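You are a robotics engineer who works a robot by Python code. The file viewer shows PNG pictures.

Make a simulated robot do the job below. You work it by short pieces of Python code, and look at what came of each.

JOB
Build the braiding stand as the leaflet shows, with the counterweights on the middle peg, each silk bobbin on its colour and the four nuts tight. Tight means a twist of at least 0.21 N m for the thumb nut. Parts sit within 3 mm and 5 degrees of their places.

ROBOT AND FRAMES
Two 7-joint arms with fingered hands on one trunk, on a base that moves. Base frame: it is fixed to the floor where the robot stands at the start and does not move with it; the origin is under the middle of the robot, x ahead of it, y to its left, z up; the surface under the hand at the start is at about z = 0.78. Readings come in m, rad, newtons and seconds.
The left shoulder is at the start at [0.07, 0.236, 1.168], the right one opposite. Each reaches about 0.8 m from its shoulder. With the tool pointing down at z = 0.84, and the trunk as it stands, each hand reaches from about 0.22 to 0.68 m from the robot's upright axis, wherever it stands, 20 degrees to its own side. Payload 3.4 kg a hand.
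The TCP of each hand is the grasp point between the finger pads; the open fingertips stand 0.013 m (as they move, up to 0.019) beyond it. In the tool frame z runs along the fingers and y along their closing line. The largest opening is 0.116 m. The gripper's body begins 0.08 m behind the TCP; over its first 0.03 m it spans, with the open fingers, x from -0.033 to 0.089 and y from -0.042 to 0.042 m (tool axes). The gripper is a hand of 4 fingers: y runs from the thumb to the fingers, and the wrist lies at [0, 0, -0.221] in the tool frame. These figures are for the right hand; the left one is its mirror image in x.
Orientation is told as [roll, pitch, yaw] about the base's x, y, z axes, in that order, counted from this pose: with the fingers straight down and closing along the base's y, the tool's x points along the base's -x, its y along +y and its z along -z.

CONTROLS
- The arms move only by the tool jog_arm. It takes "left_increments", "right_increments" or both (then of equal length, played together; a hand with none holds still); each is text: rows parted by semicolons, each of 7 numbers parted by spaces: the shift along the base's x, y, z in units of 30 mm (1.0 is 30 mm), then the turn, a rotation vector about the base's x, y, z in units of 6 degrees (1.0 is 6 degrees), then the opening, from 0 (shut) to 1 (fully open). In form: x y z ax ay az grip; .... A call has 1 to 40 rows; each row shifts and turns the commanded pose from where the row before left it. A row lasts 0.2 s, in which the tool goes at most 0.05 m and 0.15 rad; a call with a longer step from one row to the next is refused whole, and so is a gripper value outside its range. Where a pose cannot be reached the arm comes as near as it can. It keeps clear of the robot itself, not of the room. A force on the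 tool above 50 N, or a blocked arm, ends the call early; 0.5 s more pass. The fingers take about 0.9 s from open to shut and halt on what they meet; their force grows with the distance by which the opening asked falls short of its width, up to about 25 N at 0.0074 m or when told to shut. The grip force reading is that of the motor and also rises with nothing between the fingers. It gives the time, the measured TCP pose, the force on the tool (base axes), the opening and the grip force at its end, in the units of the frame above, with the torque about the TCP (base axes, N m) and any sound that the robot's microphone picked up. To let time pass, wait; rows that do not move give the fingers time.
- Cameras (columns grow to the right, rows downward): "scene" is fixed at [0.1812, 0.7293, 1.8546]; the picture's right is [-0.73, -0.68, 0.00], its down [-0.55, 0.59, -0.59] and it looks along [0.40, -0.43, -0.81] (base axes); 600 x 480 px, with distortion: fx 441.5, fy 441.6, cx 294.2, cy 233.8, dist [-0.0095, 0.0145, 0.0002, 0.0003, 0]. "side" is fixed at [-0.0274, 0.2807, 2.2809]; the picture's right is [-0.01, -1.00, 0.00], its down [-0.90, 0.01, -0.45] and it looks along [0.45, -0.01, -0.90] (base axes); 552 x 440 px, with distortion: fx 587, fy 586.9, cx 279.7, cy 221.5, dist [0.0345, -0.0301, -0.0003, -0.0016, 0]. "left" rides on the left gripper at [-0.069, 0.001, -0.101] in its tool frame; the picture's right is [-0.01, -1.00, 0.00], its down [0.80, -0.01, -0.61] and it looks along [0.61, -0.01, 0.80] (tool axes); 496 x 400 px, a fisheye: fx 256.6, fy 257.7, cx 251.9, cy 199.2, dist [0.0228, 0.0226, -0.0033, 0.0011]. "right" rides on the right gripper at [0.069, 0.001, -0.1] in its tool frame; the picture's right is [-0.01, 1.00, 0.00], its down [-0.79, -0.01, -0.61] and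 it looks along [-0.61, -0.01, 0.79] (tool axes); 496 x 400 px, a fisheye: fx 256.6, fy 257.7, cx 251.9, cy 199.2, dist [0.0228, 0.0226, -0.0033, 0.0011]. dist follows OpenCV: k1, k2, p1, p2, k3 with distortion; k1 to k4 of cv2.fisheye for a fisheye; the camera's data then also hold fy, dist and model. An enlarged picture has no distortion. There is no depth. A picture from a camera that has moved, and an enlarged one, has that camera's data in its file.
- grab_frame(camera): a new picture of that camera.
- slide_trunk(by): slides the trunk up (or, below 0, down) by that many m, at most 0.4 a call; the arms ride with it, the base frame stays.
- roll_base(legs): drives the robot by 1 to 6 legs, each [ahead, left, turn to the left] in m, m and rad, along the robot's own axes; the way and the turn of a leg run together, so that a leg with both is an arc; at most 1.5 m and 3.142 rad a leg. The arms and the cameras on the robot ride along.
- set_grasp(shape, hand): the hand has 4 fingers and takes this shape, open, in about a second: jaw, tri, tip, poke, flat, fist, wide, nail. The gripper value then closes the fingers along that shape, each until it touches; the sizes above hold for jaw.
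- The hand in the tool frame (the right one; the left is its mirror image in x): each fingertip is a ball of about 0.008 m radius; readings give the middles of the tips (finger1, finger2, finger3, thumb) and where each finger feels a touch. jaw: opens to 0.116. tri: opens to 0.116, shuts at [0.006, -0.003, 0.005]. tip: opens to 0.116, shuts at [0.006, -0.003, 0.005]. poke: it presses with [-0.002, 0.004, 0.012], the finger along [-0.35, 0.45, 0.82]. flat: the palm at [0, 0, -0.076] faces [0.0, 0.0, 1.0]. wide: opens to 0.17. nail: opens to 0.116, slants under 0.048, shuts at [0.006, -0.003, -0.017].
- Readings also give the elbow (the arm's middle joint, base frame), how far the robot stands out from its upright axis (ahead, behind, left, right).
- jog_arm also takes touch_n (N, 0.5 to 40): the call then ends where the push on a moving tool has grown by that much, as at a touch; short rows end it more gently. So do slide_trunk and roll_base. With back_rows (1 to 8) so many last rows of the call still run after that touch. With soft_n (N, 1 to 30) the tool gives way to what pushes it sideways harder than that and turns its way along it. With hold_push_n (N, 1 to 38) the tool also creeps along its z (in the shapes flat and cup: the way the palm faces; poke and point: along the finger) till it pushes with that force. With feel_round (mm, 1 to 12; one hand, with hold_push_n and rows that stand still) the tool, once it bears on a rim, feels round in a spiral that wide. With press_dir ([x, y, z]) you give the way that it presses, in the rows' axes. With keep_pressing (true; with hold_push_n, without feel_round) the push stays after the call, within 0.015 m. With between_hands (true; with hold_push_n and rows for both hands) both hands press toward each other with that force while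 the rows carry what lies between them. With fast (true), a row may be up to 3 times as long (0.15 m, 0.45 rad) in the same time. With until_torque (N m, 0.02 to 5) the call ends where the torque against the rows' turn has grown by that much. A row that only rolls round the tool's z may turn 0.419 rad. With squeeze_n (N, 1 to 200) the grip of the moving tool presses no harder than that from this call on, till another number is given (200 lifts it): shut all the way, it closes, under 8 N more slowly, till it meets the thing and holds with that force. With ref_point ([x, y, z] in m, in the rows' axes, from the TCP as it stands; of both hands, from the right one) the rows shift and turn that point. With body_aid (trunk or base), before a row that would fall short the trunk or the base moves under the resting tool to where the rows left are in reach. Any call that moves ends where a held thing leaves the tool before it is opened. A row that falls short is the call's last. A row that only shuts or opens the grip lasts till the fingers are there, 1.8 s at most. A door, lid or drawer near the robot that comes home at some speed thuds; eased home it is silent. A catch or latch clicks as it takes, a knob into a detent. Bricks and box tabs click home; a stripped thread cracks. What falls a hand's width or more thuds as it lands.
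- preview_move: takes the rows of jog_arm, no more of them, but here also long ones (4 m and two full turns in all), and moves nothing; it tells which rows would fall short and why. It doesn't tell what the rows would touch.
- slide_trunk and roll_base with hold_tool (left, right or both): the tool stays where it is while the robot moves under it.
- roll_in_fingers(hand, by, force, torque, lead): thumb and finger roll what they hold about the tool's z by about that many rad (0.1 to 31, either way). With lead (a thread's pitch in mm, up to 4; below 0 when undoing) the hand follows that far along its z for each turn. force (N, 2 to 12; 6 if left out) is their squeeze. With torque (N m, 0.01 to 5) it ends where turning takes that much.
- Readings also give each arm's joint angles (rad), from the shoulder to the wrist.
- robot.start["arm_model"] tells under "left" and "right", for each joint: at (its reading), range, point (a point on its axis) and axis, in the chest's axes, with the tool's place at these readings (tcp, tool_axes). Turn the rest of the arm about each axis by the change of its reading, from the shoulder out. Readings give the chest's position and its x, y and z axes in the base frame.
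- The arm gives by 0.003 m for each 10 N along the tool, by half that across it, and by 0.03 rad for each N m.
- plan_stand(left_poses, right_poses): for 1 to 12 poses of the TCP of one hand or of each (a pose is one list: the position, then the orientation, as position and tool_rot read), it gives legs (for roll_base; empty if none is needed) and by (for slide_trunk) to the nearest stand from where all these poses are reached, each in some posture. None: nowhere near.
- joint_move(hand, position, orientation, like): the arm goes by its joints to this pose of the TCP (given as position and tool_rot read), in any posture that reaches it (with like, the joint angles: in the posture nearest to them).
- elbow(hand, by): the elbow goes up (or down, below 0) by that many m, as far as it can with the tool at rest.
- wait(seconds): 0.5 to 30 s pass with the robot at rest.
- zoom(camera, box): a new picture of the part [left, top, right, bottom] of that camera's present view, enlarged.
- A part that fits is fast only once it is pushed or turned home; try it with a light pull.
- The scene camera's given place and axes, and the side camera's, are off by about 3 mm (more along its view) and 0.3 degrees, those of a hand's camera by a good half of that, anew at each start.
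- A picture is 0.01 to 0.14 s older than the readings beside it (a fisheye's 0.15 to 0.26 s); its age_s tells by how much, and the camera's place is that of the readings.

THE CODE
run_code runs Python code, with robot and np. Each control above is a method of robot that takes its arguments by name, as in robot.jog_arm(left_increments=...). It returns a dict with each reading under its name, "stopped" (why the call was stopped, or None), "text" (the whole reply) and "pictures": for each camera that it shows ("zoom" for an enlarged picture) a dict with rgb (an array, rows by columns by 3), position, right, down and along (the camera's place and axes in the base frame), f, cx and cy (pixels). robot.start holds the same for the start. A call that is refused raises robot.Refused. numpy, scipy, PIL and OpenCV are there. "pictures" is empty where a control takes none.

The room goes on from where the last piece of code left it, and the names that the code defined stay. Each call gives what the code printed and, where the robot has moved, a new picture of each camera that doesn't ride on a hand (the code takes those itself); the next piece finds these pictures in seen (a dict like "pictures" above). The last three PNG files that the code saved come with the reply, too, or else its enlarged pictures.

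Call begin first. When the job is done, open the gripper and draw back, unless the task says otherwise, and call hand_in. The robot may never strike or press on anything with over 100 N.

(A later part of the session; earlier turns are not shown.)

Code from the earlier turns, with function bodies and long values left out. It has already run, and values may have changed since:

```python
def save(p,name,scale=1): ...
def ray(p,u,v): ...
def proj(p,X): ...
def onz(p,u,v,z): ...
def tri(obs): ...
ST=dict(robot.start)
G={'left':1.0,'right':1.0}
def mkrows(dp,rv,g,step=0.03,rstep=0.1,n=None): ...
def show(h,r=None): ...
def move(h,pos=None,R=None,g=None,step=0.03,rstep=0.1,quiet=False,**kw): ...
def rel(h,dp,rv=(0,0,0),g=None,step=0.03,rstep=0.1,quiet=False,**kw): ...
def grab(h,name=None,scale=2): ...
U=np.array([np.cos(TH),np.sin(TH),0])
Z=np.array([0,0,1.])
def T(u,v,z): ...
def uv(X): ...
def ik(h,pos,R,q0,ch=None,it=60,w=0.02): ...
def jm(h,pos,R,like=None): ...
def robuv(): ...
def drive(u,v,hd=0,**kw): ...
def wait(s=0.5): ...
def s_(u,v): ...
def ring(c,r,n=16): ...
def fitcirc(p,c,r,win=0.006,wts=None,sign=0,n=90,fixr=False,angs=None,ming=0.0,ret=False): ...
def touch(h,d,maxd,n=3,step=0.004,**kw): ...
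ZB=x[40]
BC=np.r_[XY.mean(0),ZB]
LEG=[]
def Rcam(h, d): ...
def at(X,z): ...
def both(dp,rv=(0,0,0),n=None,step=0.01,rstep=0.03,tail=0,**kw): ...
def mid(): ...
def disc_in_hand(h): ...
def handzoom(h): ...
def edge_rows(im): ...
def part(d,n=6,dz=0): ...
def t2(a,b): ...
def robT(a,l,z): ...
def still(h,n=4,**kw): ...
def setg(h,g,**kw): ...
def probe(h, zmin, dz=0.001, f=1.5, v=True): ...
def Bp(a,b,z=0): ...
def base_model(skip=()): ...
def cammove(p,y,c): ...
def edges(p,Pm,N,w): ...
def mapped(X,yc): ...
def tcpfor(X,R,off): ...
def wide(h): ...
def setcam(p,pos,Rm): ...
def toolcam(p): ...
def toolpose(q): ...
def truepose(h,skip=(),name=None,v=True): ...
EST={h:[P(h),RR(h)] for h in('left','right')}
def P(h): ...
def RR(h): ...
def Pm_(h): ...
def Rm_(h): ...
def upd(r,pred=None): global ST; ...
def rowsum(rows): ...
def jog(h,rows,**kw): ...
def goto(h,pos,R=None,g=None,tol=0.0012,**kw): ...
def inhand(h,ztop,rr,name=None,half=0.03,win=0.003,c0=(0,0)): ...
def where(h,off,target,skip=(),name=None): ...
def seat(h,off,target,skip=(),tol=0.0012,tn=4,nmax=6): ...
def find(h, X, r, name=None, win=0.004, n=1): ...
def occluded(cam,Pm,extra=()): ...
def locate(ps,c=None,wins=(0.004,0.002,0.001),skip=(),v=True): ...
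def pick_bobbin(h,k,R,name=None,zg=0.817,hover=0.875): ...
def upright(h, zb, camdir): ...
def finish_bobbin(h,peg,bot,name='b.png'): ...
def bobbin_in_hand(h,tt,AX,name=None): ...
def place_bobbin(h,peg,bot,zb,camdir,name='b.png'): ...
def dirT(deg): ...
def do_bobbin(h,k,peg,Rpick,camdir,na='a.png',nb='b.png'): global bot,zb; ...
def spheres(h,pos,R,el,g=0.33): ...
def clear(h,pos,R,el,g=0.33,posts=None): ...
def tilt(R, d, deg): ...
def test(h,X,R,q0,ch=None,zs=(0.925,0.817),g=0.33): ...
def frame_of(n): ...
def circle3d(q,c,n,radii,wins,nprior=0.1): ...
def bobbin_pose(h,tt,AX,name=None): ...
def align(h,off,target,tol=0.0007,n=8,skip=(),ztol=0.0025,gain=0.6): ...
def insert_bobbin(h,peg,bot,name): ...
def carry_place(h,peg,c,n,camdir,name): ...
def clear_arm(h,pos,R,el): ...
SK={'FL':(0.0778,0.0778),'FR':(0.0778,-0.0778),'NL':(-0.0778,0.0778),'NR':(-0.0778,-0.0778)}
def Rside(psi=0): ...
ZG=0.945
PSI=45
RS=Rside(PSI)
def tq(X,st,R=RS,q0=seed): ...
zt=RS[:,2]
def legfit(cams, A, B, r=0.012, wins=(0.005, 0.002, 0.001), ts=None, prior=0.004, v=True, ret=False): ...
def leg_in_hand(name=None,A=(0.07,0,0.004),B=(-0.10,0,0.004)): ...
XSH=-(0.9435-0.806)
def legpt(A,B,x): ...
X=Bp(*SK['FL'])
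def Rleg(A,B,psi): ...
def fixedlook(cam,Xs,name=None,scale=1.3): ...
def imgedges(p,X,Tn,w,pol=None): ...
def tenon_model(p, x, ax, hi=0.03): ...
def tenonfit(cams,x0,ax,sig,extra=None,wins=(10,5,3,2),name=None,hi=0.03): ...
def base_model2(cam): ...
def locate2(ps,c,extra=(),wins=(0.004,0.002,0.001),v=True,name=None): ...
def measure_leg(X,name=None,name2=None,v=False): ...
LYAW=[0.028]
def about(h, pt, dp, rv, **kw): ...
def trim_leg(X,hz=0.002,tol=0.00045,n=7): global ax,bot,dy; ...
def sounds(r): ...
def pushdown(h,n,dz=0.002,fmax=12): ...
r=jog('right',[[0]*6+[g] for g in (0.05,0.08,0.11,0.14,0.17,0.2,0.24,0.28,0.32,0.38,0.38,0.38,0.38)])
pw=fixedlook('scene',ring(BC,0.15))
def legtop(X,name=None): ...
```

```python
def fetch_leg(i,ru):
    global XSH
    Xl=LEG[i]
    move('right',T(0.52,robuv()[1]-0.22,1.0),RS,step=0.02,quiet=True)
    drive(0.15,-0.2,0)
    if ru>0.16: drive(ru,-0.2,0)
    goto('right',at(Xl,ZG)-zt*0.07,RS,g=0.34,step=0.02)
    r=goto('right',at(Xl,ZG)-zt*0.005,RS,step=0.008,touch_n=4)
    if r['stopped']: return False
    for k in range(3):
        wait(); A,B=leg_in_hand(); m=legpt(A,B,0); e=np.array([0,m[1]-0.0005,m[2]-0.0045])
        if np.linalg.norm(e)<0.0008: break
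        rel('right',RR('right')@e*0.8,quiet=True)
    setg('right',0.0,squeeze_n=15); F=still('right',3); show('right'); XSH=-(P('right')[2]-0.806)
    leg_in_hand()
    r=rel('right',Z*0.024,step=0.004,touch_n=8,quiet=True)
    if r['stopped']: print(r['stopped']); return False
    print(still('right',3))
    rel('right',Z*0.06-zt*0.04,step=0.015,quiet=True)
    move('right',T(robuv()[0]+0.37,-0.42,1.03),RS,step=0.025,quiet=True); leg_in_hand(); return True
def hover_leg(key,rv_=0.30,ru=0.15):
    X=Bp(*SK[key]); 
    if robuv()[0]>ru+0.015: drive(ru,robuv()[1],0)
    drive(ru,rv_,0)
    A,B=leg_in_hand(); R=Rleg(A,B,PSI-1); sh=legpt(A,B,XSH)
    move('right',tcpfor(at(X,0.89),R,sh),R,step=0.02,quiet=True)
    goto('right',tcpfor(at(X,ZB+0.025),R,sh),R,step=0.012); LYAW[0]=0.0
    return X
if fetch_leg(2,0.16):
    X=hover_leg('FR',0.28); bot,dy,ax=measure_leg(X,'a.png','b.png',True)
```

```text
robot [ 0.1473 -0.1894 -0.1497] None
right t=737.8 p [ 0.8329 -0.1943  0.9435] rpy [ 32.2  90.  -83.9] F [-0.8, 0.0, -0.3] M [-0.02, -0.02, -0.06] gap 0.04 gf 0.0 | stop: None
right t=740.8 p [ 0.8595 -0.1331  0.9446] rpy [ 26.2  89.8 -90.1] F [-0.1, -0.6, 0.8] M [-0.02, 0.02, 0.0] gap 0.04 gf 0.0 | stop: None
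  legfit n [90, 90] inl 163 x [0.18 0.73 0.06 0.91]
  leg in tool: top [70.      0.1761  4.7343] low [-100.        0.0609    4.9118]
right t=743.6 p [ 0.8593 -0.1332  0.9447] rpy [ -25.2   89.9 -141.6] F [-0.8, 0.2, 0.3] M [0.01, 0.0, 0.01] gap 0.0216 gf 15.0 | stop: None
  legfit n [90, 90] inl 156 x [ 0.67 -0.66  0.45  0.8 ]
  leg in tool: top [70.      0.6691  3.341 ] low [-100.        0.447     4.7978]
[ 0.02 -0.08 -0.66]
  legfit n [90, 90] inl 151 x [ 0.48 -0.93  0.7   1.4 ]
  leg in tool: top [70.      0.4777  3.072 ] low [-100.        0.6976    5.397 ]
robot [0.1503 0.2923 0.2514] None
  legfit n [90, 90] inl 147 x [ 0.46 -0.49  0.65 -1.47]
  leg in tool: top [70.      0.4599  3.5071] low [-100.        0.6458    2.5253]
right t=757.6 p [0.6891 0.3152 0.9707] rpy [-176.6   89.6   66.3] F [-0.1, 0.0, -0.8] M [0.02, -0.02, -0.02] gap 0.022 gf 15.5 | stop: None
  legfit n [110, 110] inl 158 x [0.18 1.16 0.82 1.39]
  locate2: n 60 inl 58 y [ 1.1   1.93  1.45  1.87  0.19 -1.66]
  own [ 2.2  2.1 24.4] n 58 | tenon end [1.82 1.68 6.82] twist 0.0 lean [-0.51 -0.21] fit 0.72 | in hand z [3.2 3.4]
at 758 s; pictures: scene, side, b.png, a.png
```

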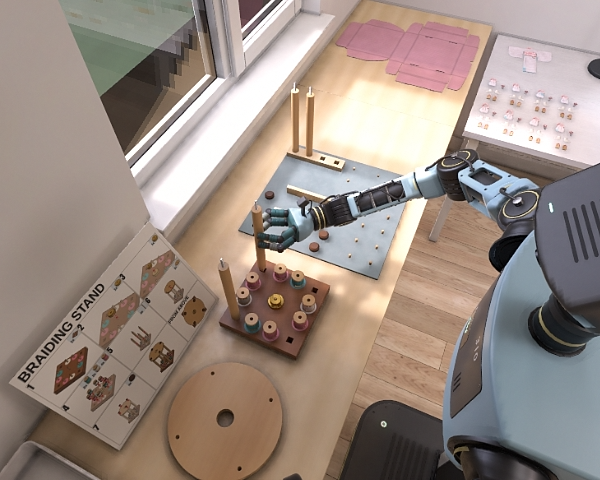

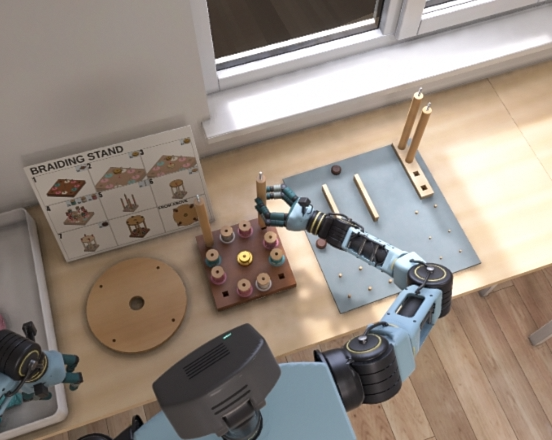

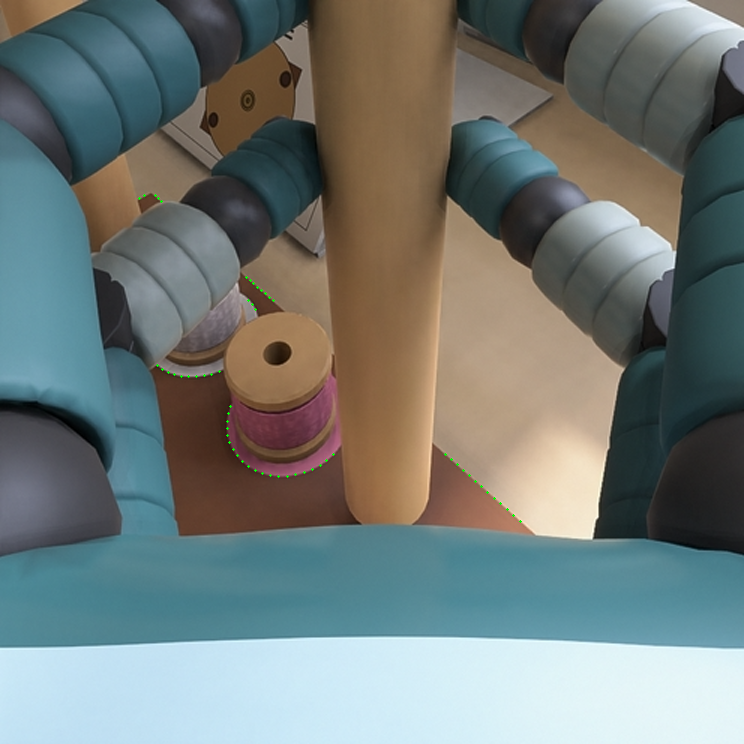

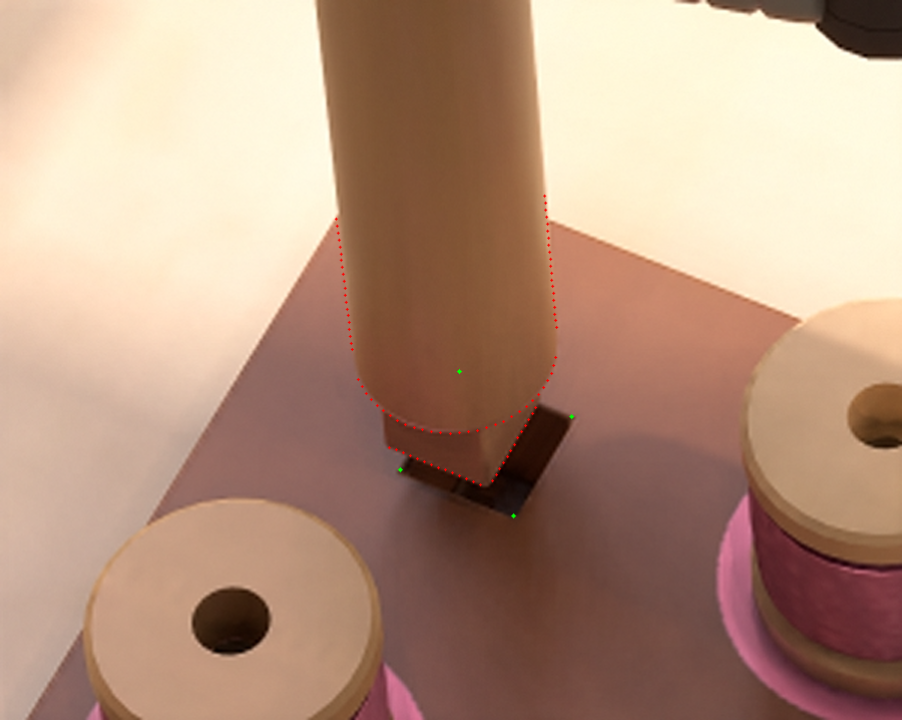

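```python
show('right')
def insert_leg(X,name='a.png'):
    global bot,dy,ax
    if not trim_leg(X): return False
    z0=P('right')[2]; zend=z0-(bot[2]-ZB)-0.016
    r=touch('right',-Z,0.007,3,0.001); F=still('right'); print('  F',F,'in by %.1f mm'%((z0-P('right')[2]-(bot[2]-ZB))*1000))
    if F[2]>0.6:
        fixedlook('scene',ring(at(X,0.82),0.028),name); return False
    jog('right',mkrows(-Z*max(0.001,P('right')[2]-zend-0.003),[0,0,0],G['right'],0.002),touch_n=3)
    F=pushdown('right',6,0.0012,0.8)
    print('  z',P('right')[2],'expected',zend)
    if abs(P('right')[2]-zend)>0.003:
        fixedlook('scene',ring(at(X,0.82),0.028),name); return False
    r=jog('right',[[0]*6+[g] for g in (0.1,0.15,0.19,0.23,0.28,0.34,0.34,0.34)]); print(sounds(r))
    EST['right']=[0.5*(P('right')+Pm_('right')),RR('right')]
    rel('right',-zt*0.09+Z*0.02,step=0.012); legtop(X,name); return True
print(insert_leg(X))
```

```text
right t=758.4 p [0.689  0.315  0.9709] rpy [-176.9   89.5   65.9] F [0.6, 0.2, -1.3] M [0.0, 0.02, 0.0] gap 0.022 gf 15.7 | stop: None
  own [ 2.2  2.1 24.4] n 58 | tenon end [1.82 1.68 6.84] twist 0.1 lean [-0.48 -0.18] fit 0.70 | in hand z [3.3 3.4]
  own [ 0.9 -0.2 19.9] n 61 | tenon end [ 0.47 -0.56  2.55] twist 0.0 lean [-0.52 -0.31] fit 0.76 | in hand z [3.4 3.4]
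  own [ 0.9 -0.1 19.9] n 60 | tenon end [ 0.5  -0.56  2.61] twist 0.1 lean [-0.56 -0.35] fit 0.76 | in hand z [3.4 3.5]
  own [-0.3 -0.1 19.2] n 60 | tenon end [-0.66 -0.45  1.66] twist -0.5 lean [-0.46 -0.31] fit 0.81 | in hand z [3.3 3.3]
  own [ 0.7  0.  19.4] n 59 | tenon end [ 0.44 -0.31  1.87] twist 0.0 lean [-0.5  -0.26] fit 0.78 | in hand z [3.4 3.4]
  own [ 0.6  0.8 20. ] n 60 | tenon end [0.21 0.3  3.11] twist -0.0 lean [-0.47 -0.16] fit 0.75 | in hand z [3.4 3.2]
right t=767.3 p [0.6898 0.3137 0.9597] rpy [-178.    89.6   64.9] F [-0.3, -0.6, -1.3] M [-0.05, -0.02, -0.06] gap 0.022 gf 14.7 | stop: None
  F [ 0.16 -0.12 -0.76] in by 3.9 mm
  z 0.9500 [-0.24  0.11 -0.89] [-0.01, -0.05, -0.02] []
  z 0.9477 [ 0.18 -0.03 -1.05] [-0.01, -0.02, 0.0] []
  z 0.9469 [ 0.33 -0.05  0.54] [-0.01, 0.01, 0.03] []
  z 0.9467 [ 0.14 -0.07  4.14] [-0.03, 0.0, 0.01] []
  z 0.9460469465233936 expected 0.9476011244442595
[]
right t=778.3 p [0.6494 0.2311 0.9671] rpy [-177.4   89.6   65.6] F [0.4, -0.3, -0.5] M [-0.01, 0.01, -0.03] gap 0.0399 gf 0.0 | stop: None
  leg top off [-0.35  0.65  0.58] [0.08 0.08]
True
at 778 s; pictures: scene, side, a.png
```

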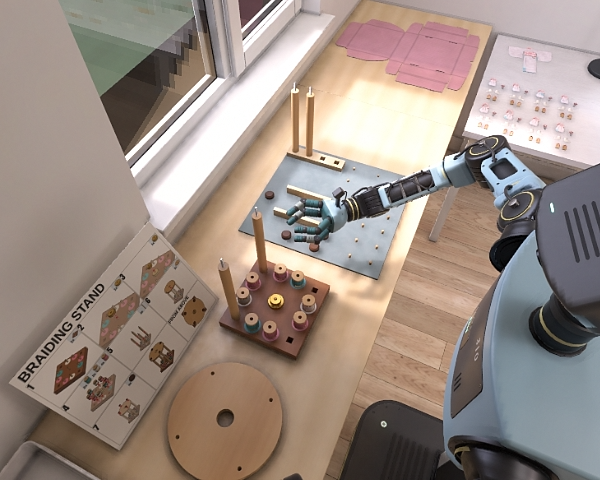

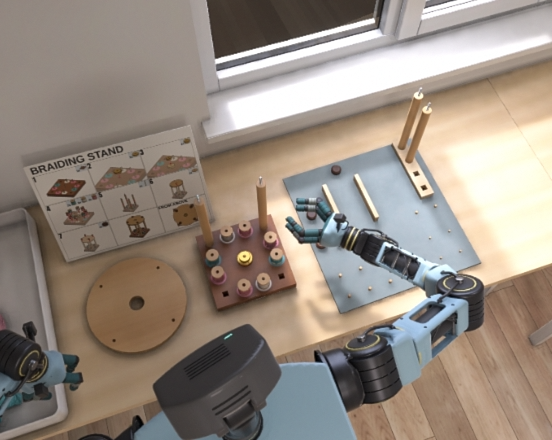

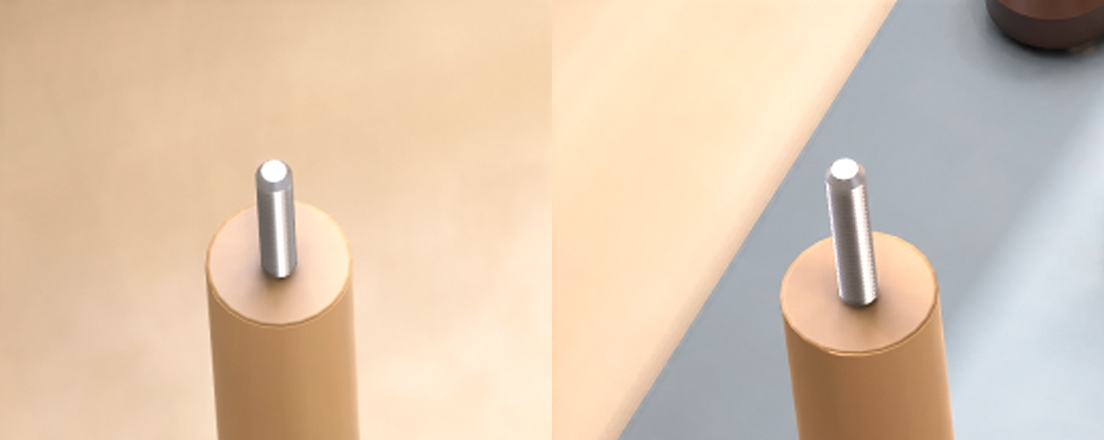

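```python
if fetch_leg(1,0.19):
    X=hover_leg('NL',0.33,0.12); bot,dy,ax=measure_leg(X,'a.png','b.png',True)
```

```text
robot [ 0.1544 -0.19    0.5379] None
robot [ 0.1863 -0.2022  0.1941] None
right t=788.6 p [ 0.8772 -0.177   0.9422] rpy [-97.4  89.7 147.2] F [-0.5, -0.6, -0.9] M [-0.02, -0.01, -0.01] gap 0.0399 gf 0.1 | stop: None
right t=791.6 p [ 0.9049 -0.1181  0.944 ] rpy [-82.4  89.8 162.1] F [-0.8, 0.3, 0.4] M [0.01, 0.01, 0.0] gap 0.0399 gf 0.1 | stop: None
  legfit n [90, 90] inl 165 x [0.22 1.15 0.83 2.51]
  leg in tool: top [70.      0.2201  5.15  ] low [-100.        0.8308    6.506 ]
  legfit n [90, 90] inl 168 x [0.19 0.35 0.87 1.28]
  leg in tool: top [70.      0.1855  4.3524] low [-100.        0.8715    5.2845]
right t=795.8 p [ 0.9052 -0.1163  0.9448] rpy [-81.8  89.8 162.6] F [0.2, 0.1, 0.8] M [-0.02, 0.01, -0.04] gap 0.0221 gf 14.7 | stop: None
  legfit n [90, 90] inl 161 x [ 0.67 -0.84  0.98  1.26]
  leg in tool: top [70.      0.6663  3.1642] low [-100.        0.9829    5.2562]
[-0.15  0.04 -0.87]
  legfit n [90, 90] inl 149 x [ 0.85 -1.76  0.73  1.2 ]
  leg in tool: top [70.      0.8492  2.2354] low [-100.        0.7301    5.2037]
robot [ 0.1192 -0.2027  0.9962] None
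robot [0.121  0.3175 0.0222] None
  legfit n [90, 90] inl 133 x [ 0.75 -1.11  0.99 -0.73]
  leg in tool: top [70.      0.7493  2.885 ] low [-100.        0.99      3.2719]
right t=812.0 p [0.4939 0.4174 0.9739] rpy [-103.7   89.7  139.5] F [-0.4, 0.0, -1.3] M [-0.01, 0.03, -0.02] gap 0.022 gf 14.6 | stop: None
  legfit n [110, 110] inl 188 x [0.81 1.03 1.   1.29]
  locate2: n 59 inl 58 y [ 0.76  1.88  1.47  0.61 -0.65 -0.9 ]
  own [ 1.1  3.4 26.5] n 58 | tenon end [ 0.16  2.5  10.59] twist -0.5 lean [ 0.02 -0.21] fit 0.89 | in hand z [3.  3.3]
at 813 s; pictures: scene, side, b.png, a.png
```

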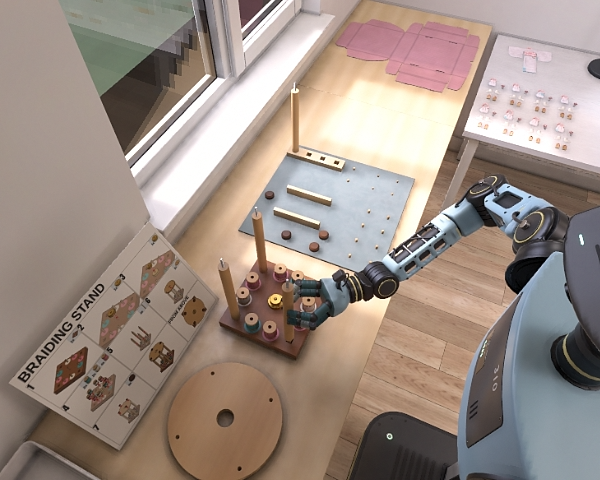

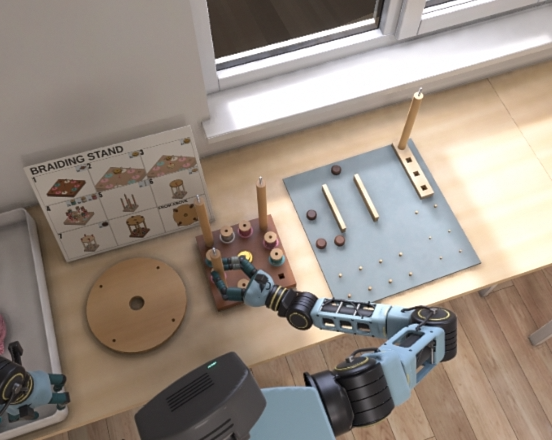

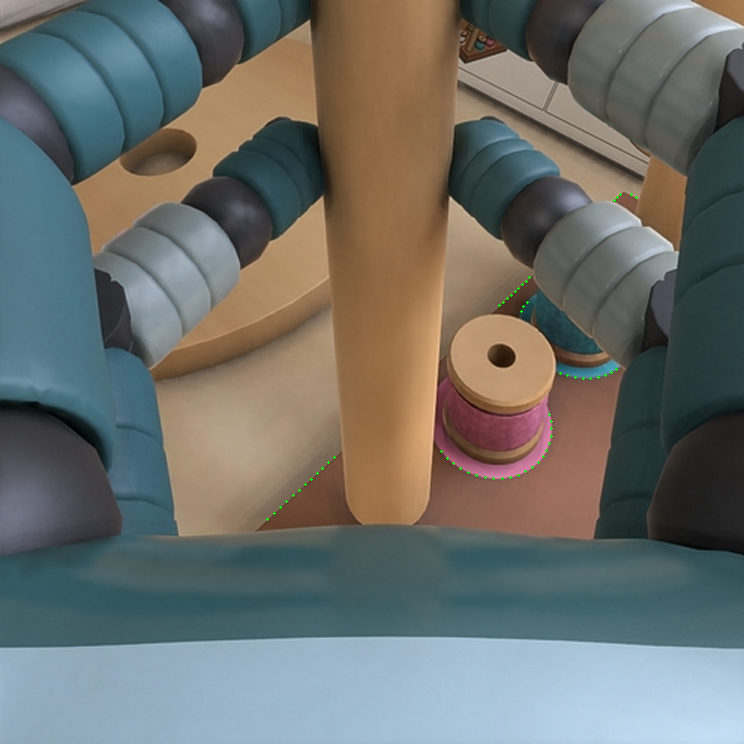

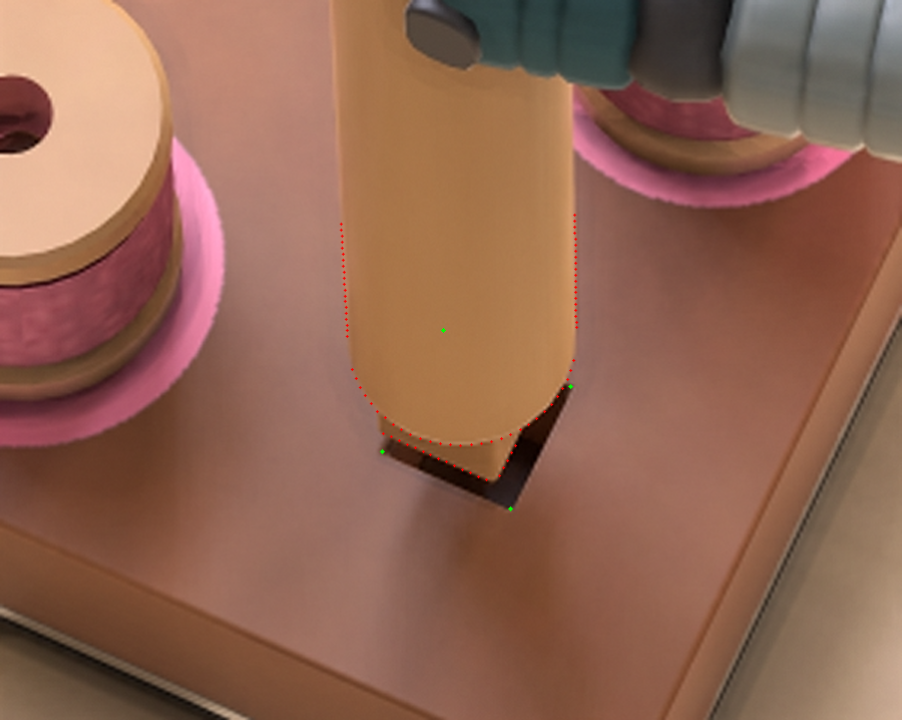

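```python
ok=insert_leg(X,'c.png'); print(ok)
if ok and fetch_leg(0,0.21):
    X=hover_leg('NR',0.25,0.12); bot,dy,ax=measure_leg(X,'a.png','b.png',True)
```

```text
own [ 1.2  3.5 26.6] n 59 | tenon end [ 0.22  2.5  10.63] twist -0.4 lean [-0.02 -0.24] fit 0.91 | in hand z [3.  3.5]
  own [ 0.2  1.5 18.2] n 59 | tenon end [-0.34  0.86  2.26] twist -0.7 lean [ 0.06 -0.04] fit 0.85 | in hand z [3.1 3.2]
  own [ 0.6  0.5 18.5] n 59 | tenon end [-0.06 -0.17  2.6 ] twist -0.4 lean [0.15 0.02] fit 0.83 | in hand z [3.1 3.1]
right t=818.1 p [0.4939 0.4126 0.9591] rpy [-85.7  89.8 158.1] F [-0.7, -0.1, -0.2] M [0.07, 0.03, 0.0] gap 0.0217 gf 15.0 | stop: None
  F [-0.21  0.47 -0.77] in by 3.9 mm
  z 0.9493 [-0.03 -0.08 -0.83] [0.02, 0.04, -0.06] []
  z 0.9472 [-0.58  0.38 -0.9 ] [0.04, 0.01, -0.04] []
  z 0.9474 [-0.02  0.21 -0.71] [0.02, 0.06, 0.04] []
  z 0.9471 [-0.57  0.09  3.58] [0.02, 0.06, -0.01] []
  z 0.9456535298186152 expected 0.9464008828570449
[]
right t=828.9 p [0.4569 0.3322 0.9647] rpy [ 18.   89.7 -98.5] F [0.0, 0.0, 0.6] M [-0.01, -0.01, -0.01] gap 0.0391 gf 0.0 | stop: None
  leg top off [ 0.4  -0.68  0.4 ] [0.3 0.3]
True
robot [ 0.1554 -0.1955  0.2514] None
robot [ 0.2086 -0.1992  0.0795] None
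right t=838.6 p [ 0.9225 -0.1574  0.9452] rpy [-142.    89.7  102.6] F [0.4, -0.3, 0.9] M [-0.01, -0.01, -0.04] gap 0.0391 gf 0.2 | stop: None
right t=841.8 p [ 0.9515 -0.0988  0.9459] rpy [-132.4   89.7  112. ] F [-0.2, 0.9, 0.5] M [0.03, -0.04, 0.01] gap 0.0391 gf 0.0 | stop: None
  legfit n [90, 90] inl 148 x [2.16 2.84 2.89 1.76]
  leg in tool: top [70.      2.1551  6.841 ] low [-100.        2.8868    5.7594]
  legfit n [90, 90] inl 138 x [ 1.08  0.47  1.73 -0.48]
  leg in tool: top [70.      1.078   4.4676] low [-100.        1.7264    3.5176]
  legfit n [90, 90] inl 136 x [ 0.6   0.58  1.27 -0.47]
  leg in tool: top [70.      0.5957  4.584 ] low [-100.        1.2728    3.5336]
right t=846.2 p [ 0.9531 -0.0992  0.9467] rpy [-144.1   89.7  100.2] F [0.4, 0.7, -0.3] M [0.01, -0.02, -0.01] gap 0.0196 gf 14.7 | stop: None
  legfit n [90, 90] inl 162 x [ 0.25 -3.06  0.67 -0.86]
  leg in tool: top [70.      0.2494  0.9436] low [-100.        0.6733    3.1417]
[ 0.26  0.05 -0.8 ]
  legfit n [89, 90] inl 164 x [ 0.09 -3.86 -0.21 -2.04]
  leg in tool: top [70.      0.086   0.1387] low [-100.       -0.2109    1.9648]
robot [ 0.1183 -0.2007  0.0222] None
robot [ 0.1209  0.2483 -0.207 ] None
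  legfit n [90, 90] inl 162 x [-0.06 -3.45  0.18 -4.97]
  leg in tool: top [70.     -0.0603  0.5499] low [-100.        0.1846   -0.9663]
right t=861.2 p [0.544  0.2703 0.9754] rpy [154.2  89.9  36.9] F [-0.7, 0.3, -1.0] M [0.01, 0.01, 0.0] gap 0.0193 gf 14.9 | stop: None
  legfit n [110, 109] inl 206 x [-0.03 -2.04  0.24 -3.57]
  locate2: n 86 inl 85 y [ 0.37  2.03  1.33  2.01 -0.29  0.17]
  own [ 0.6  0.5 25.7] n 85 | tenon end [0.27 0.19 9.05] twist -0.9 lean [0.06 0.24] fit 0.84 | in hand z [-0.  -1.6]
at 862 s; pictures: scene, side, c.png, b.png, a.png
```

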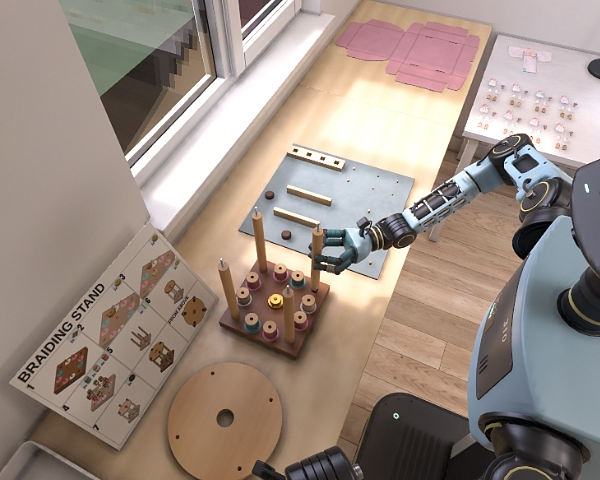

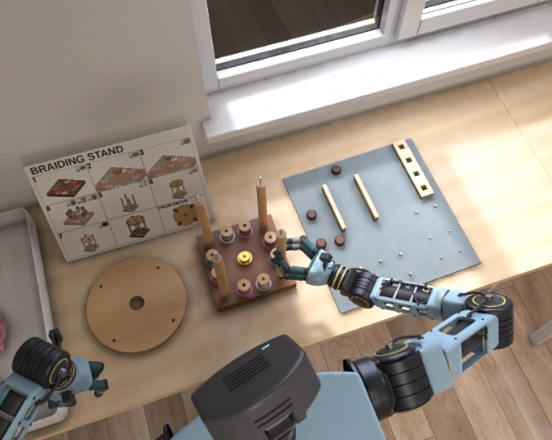

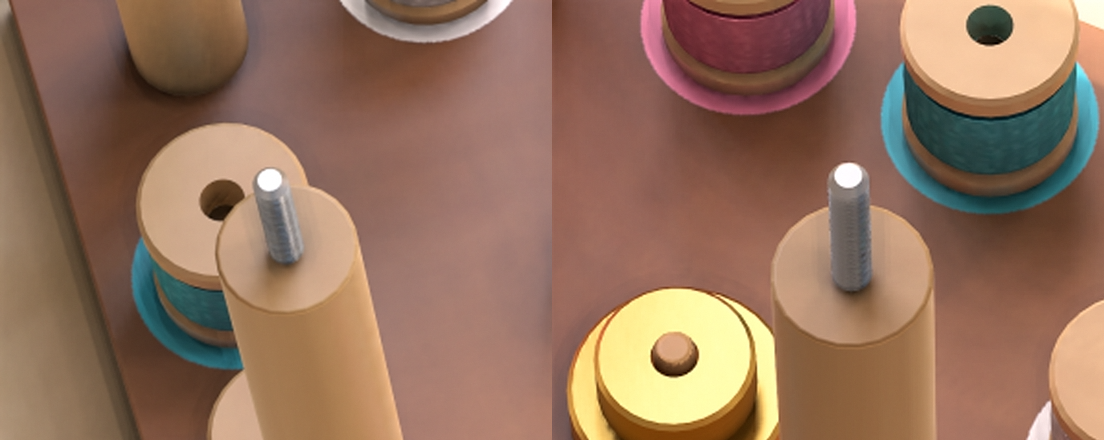

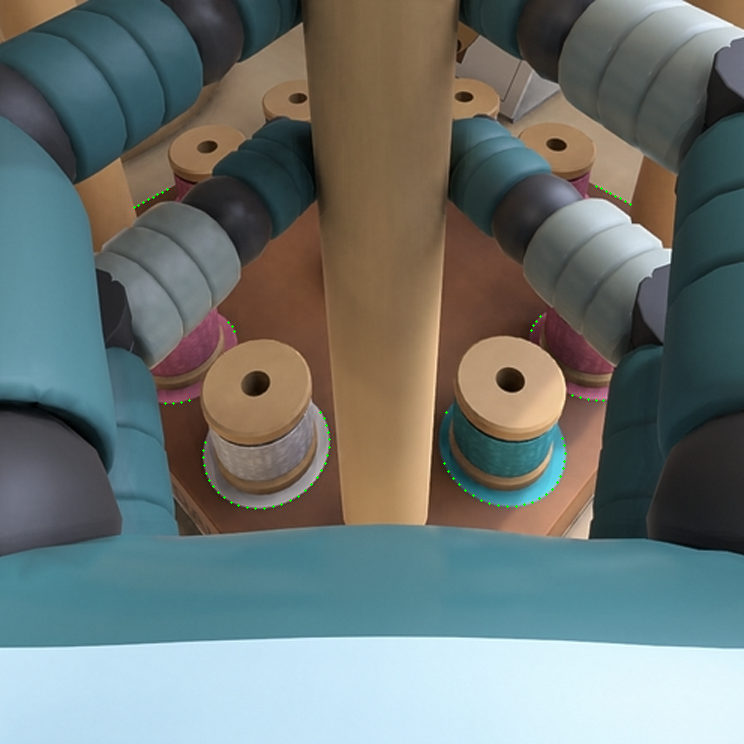

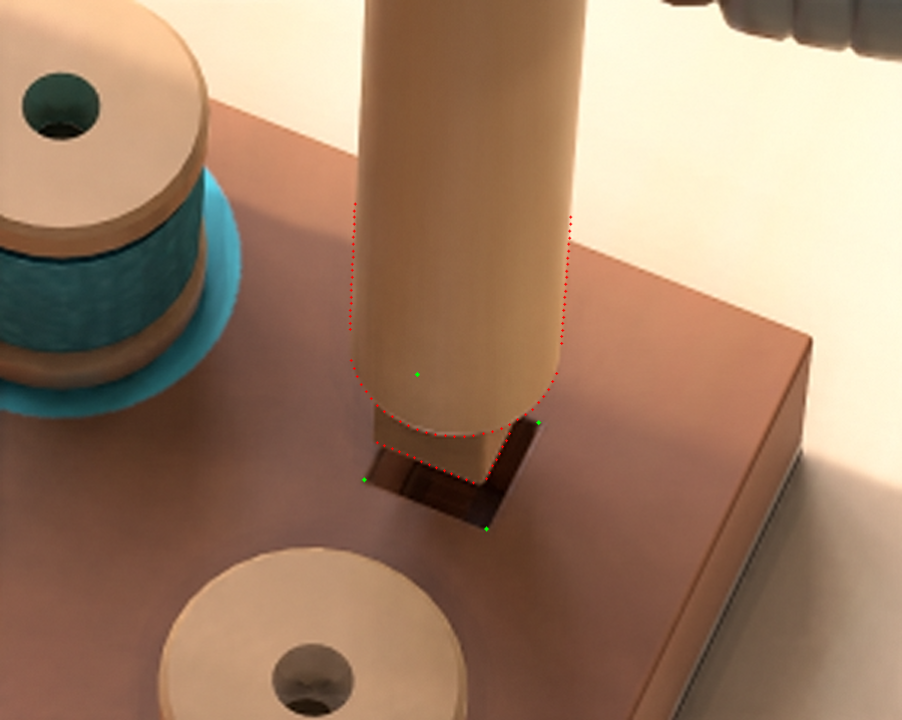

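```python
ok=insert_leg(X,'a.png'); print(ok)
if ok:
    move('right',T(0.50,-0.02,1.0),RS,step=0.02)
    LT={k:legtop(Bp(*SK[k])) for k in SK}
    pw=fixedlook('scene',ring(at(BC,0.93),0.2),'b.png',1.5); locate(pw)
```

```text
own [ 0.6  0.4 25.7] n 85 | tenon end [0.33 0.15 9.04] twist -0.7 lean [0.06 0.25] fit 0.81 | in hand z [-0.  -1.6]
  own [ 0.8  0.9 19.2] n 88 | tenon end [0.53 0.6  2.51] twist -0.3 lean [-0.11  0.2 ] fit 0.82 | in hand z [-0.3 -1.2]
  own [ 0.9  0.6 19.5] n 89 | tenon end [0.66 0.24 2.82] twist -0.7 lean [-0.11  0.2 ] fit 0.76 | in hand z [-0.3 -1.2]
  own [ 1.7  1.4 20.2] n 86 | tenon end [1.52 1.19 3.48] twist 0.4 lean [-0.54 -0.  ] fit 0.86 | in hand z [-0.3 -1.1]
  own [-0.6  0.7 18.8] n 87 | tenon end [-0.62  0.6   2.14] twist 0.3 lean [-0.52  0.03] fit 0.87 | in hand z [-0.4 -1.2]
  own [ 0.  -0.6 17.9] n 89 | tenon end [-0.06 -0.79  1.13] twist 0.3 lean [-0.55  0.01] fit 0.86 | in hand z [-0.4 -1.1]
  own [ 0.7  0.5 18.2] n 93 | tenon end [0.57 0.27 1.49] twist 0.6 lean [-0.55  0.  ] fit 0.88 | in hand z [-0.3 -1.1]
False
at 872 s; pictures: scene, side, 1154_zoom.png, 1155_zoom.png, 1156_zoom.png
```

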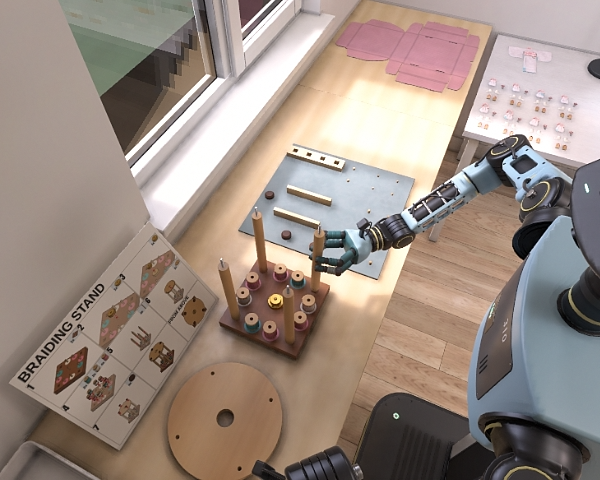

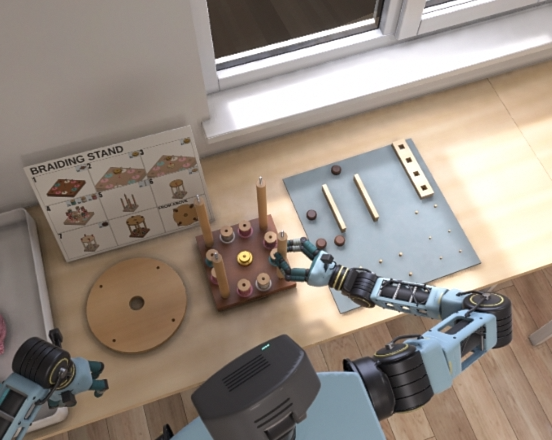

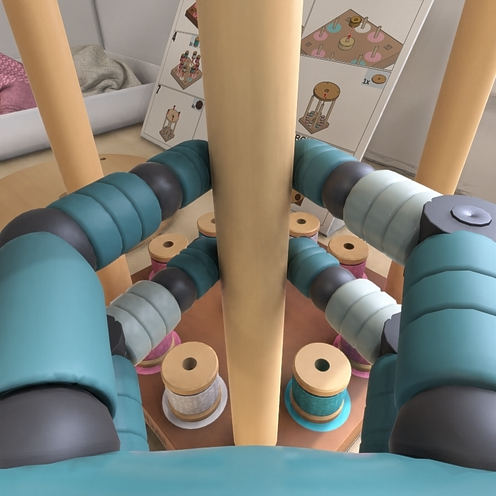

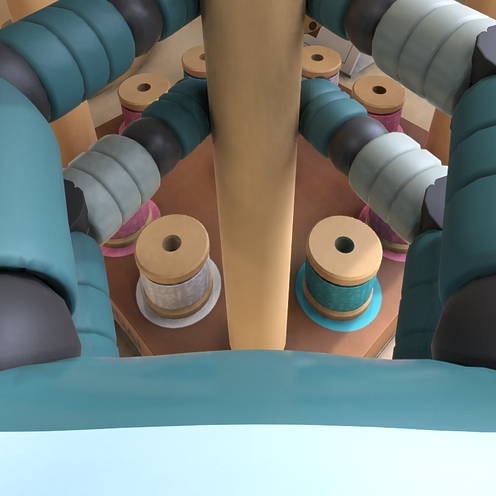

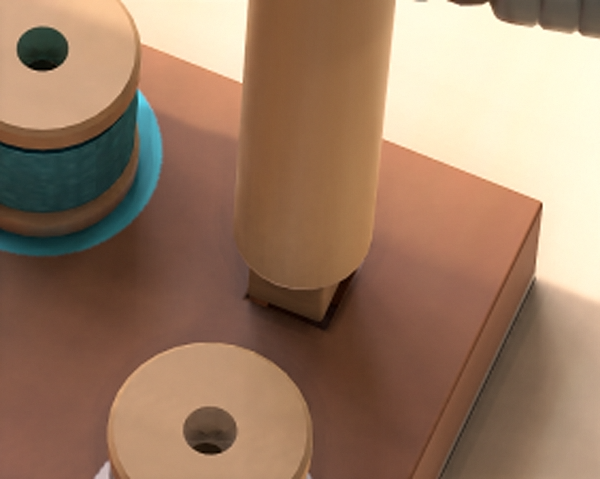

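```python
def trim_leg(X,hz=0.002,tol=0.0005,n=8):
    global bot,dy,ax
    for i in range(n):
        bot,dy,ax=measure_leg(X); e=at(X,ZB+hz)-bot
        if np.abs(uv(e)[:2]).max()<tol and abs(dy)<0.02 and abs(e[2])<0.0018: return True
        if np.linalg.norm(e)>0.015: return False
        if i<n-1: about('right',bot,e*[0.5,0.5,1 if abs(e[2])>0.0015 else 0],np.zeros(3))
    return False
ok=insert_leg(X,'a.png'); print(ok)
if ok:
    move('right',T(0.50,-0.02,1.0),RS,step=0.02)
    LT={k:legtop(Bp(*SK[k])) for k in SK}
    pw=fixedlook('scene',ring(at(BC,0.93),0.2),'b.png',1.5); locate(pw)
else: fixedlook('scene',ring(at(X,0.82),0.028),'a.png')
```

```text
own [-0.2 -0.2 17.6] n 90 | tenon end [-0.27 -0.37  0.94] twist -0.1 lean [-0.56  0.02] fit 0.91 | in hand z [-0.4 -1.1]
right t=874.2 p [0.5417 0.269  0.9599] rpy [158.5  89.4  42.9] F [1.1, -0.4, -0.4] M [-0.03, -0.08, 0.03] gap 0.0199 gf 14.9 | stop: None
  F [ 0.45  0.33 -0.57] in by 6.0 mm
  z 0.9503 [ 0.01  0.39 -1.12] [0.05, -0.01, -0.05] []
  z 0.9487 [-0.09  0.1  -0.23] [0.02, -0.02, 0.03] []
  z 0.9486 [0.32 0.08 1.34] [-0.03, -0.03, 0.0] []
  z 0.9485406796255395 expected 0.9498088146189887
[]
right t=883.5 p [0.5047 0.1868 0.9698] rpy [163.4  89.6  47.8] F [0.0, 0.0, 1.1] M [0.0, -0.04, 0.0] gap 0.0394 gf 0.1 | stop: None
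  leg top off [ 0.21 -0.78 -0.95] [0.38 0.38]
True
right t=884.6 p [0.4783 0.1435 1.0032] rpy [ -47.4   89.8 -163.4] F [0.5, 0.8, -0.3] M [0.03, 0.01, -0.02] gap 0.0394 gf 0.0 | stop: None
  leg top off [ 0.14 -0.78 -0.28] [0.02 0.02]
  leg top off [-0.35  0.64  0.59] [0.06 0.06]
  leg top off [ 0.37 -0.68  0.47] [0.3 0.3]
  leg top off [ 0.2  -0.77 -0.94] [0.39 0.39]
  locate: n 232 inl 228 y [-0.06  0.03 -0.11 -0.15  0.32 -0.36]
at 885 s; pictures: scene, side, a.png, b.png
```

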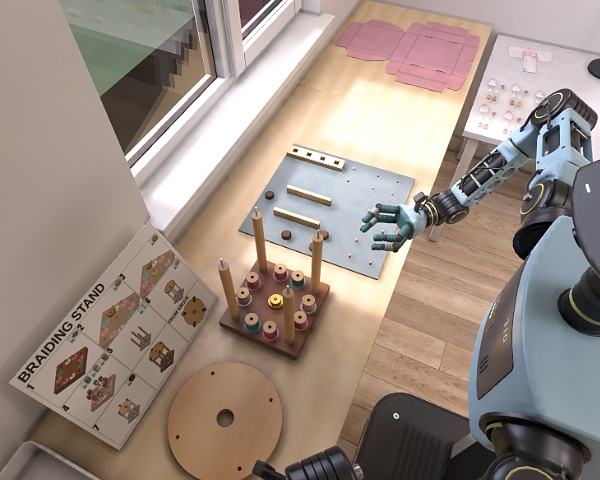

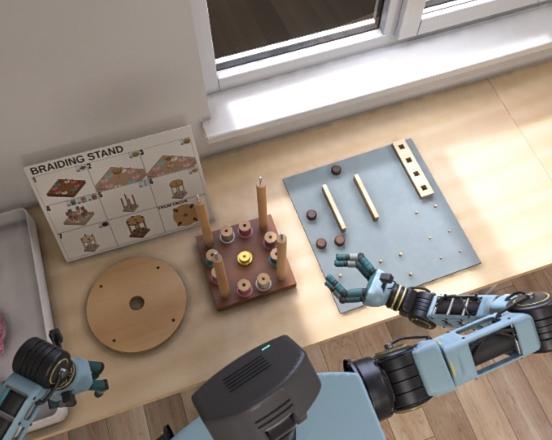

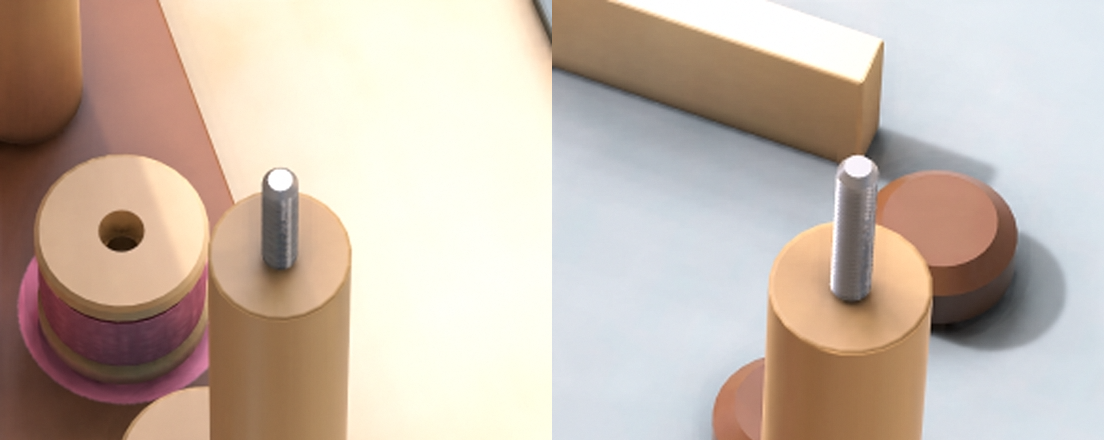

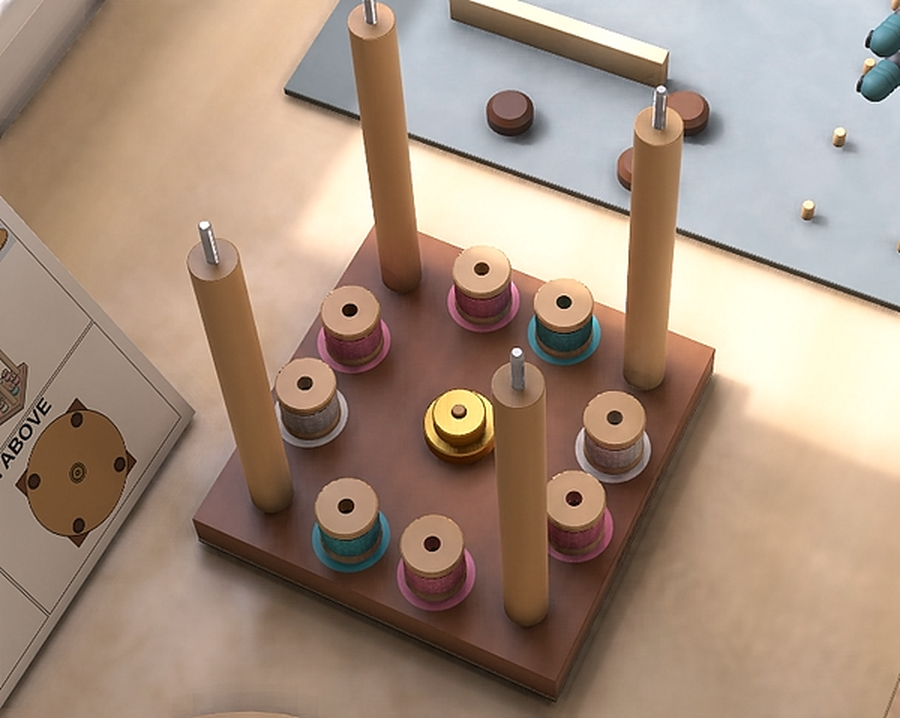

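```python
STUD={}; STUDPX={}
for k in SK:
    Xt=at(Bp(*SK[k]),ZB+0.27); ob=[]
    for cam in('side','scene'):
        p=fixedlook(cam,ring(Xt,0.025)); c=proj(p,Xt)[0]; im=p['rgb'].astype(float).min(2)
        yy,xx=np.mgrid[:im.shape[0],:im.shape[1]]; near=np.hypot(xx-c[0],yy-c[1])<16; m=(im>min(245,im[near].max()-8))&near
        o=fitcirc(p,onz(p,xx[m].mean(),yy[m].mean(),Xt[2]),0.0017,0.0007,[1,1,1],-1); uvp=proj(p,o[0])[0]; ob.append((p,*uvp)); STUDPX[k,cam]=(p['position'],ray(p,*uvp))
    STUD[k],rs=tri(ob); print(k,np.round((uv(STUD[k])-uv(Xt))*1000,2),np.round(rs*1000,2),round(o[1]*1000,2))
drive(0.0,0.25,0)
q,e,el=ik('right',robT(0.38,-0.25,1.05),Rcam('right',U),[1.3,1.0,-1.3,1.9,-1.6,1.6,-0.7]); print(q,e)
jm('right',robT(0.38,-0.25,1.05),Rcam('right',U),q); EST['right']=[Pm_('right'),Rm_('right')]
DP=T(0.663,0.46,0.799); pd1=fixedlook('side',ring(DP,0.14),'a.png'); pd2=fixedlook('scene',ring(DP,0.14),'b.png')
HOLES=[]
for a_,b_ in SK.values():
    Xh=DP+T(a_,b_,0); ob=[]
    for p in(pd1,pd2):
        o=fitcirc(p,Xh,0.0042,0.004); ob.append((p,*proj(p,o[0])[0])) if o else None
    if len(ob)==2: Xm,rs=tri(ob); HOLES.append(Xm); print(uv(Xm),rs)
print(uv(np.mean(HOLES,0)))
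```

```text
FL [-0.11 -0.7  -2.14] [0.02 0.02] 2.0
FR [-0.12 -0.12 -2.07] [0.02 0.02] 2.01
NL [ 0.5  -0.69 -1.93] [0.03 0.03] 2.02
NR [-0.17 -0.61 -1.94] [0.05 0.05] 2.01
robot [ 0.0019  0.2473 -0.0351] None
[ 1.3236  1.2162 -1.2837  2.2071 -1.6068  1.6664 -0.5939] 0.00011231946058151365
right t=889.5 p [0.3616 0.1222 1.0501] rpy [  -0.2   -0.3 -161.1] F [0.9, 0.5, -0.8] M [-0.01, 0.03, 0.01] gap 0.0396 gf 0.1 | stop: None
[ 1.267  1.222 -1.215  2.217 -1.607  1.686 -0.595] elbow [ 0.1874 -0.2356  1.239 ]
[0.742  0.5379 0.7996] [0. 0.]
[0.7429 0.3822 0.7993] [0. 0.]
[0.5864 0.5372 0.7994] [0. 0.]
[0.5872 0.3814 0.7996] [0. 0.]
[0.6646 0.4597 0.7995]
at 889 s; pictures: scene, side, a.png, b.png
```

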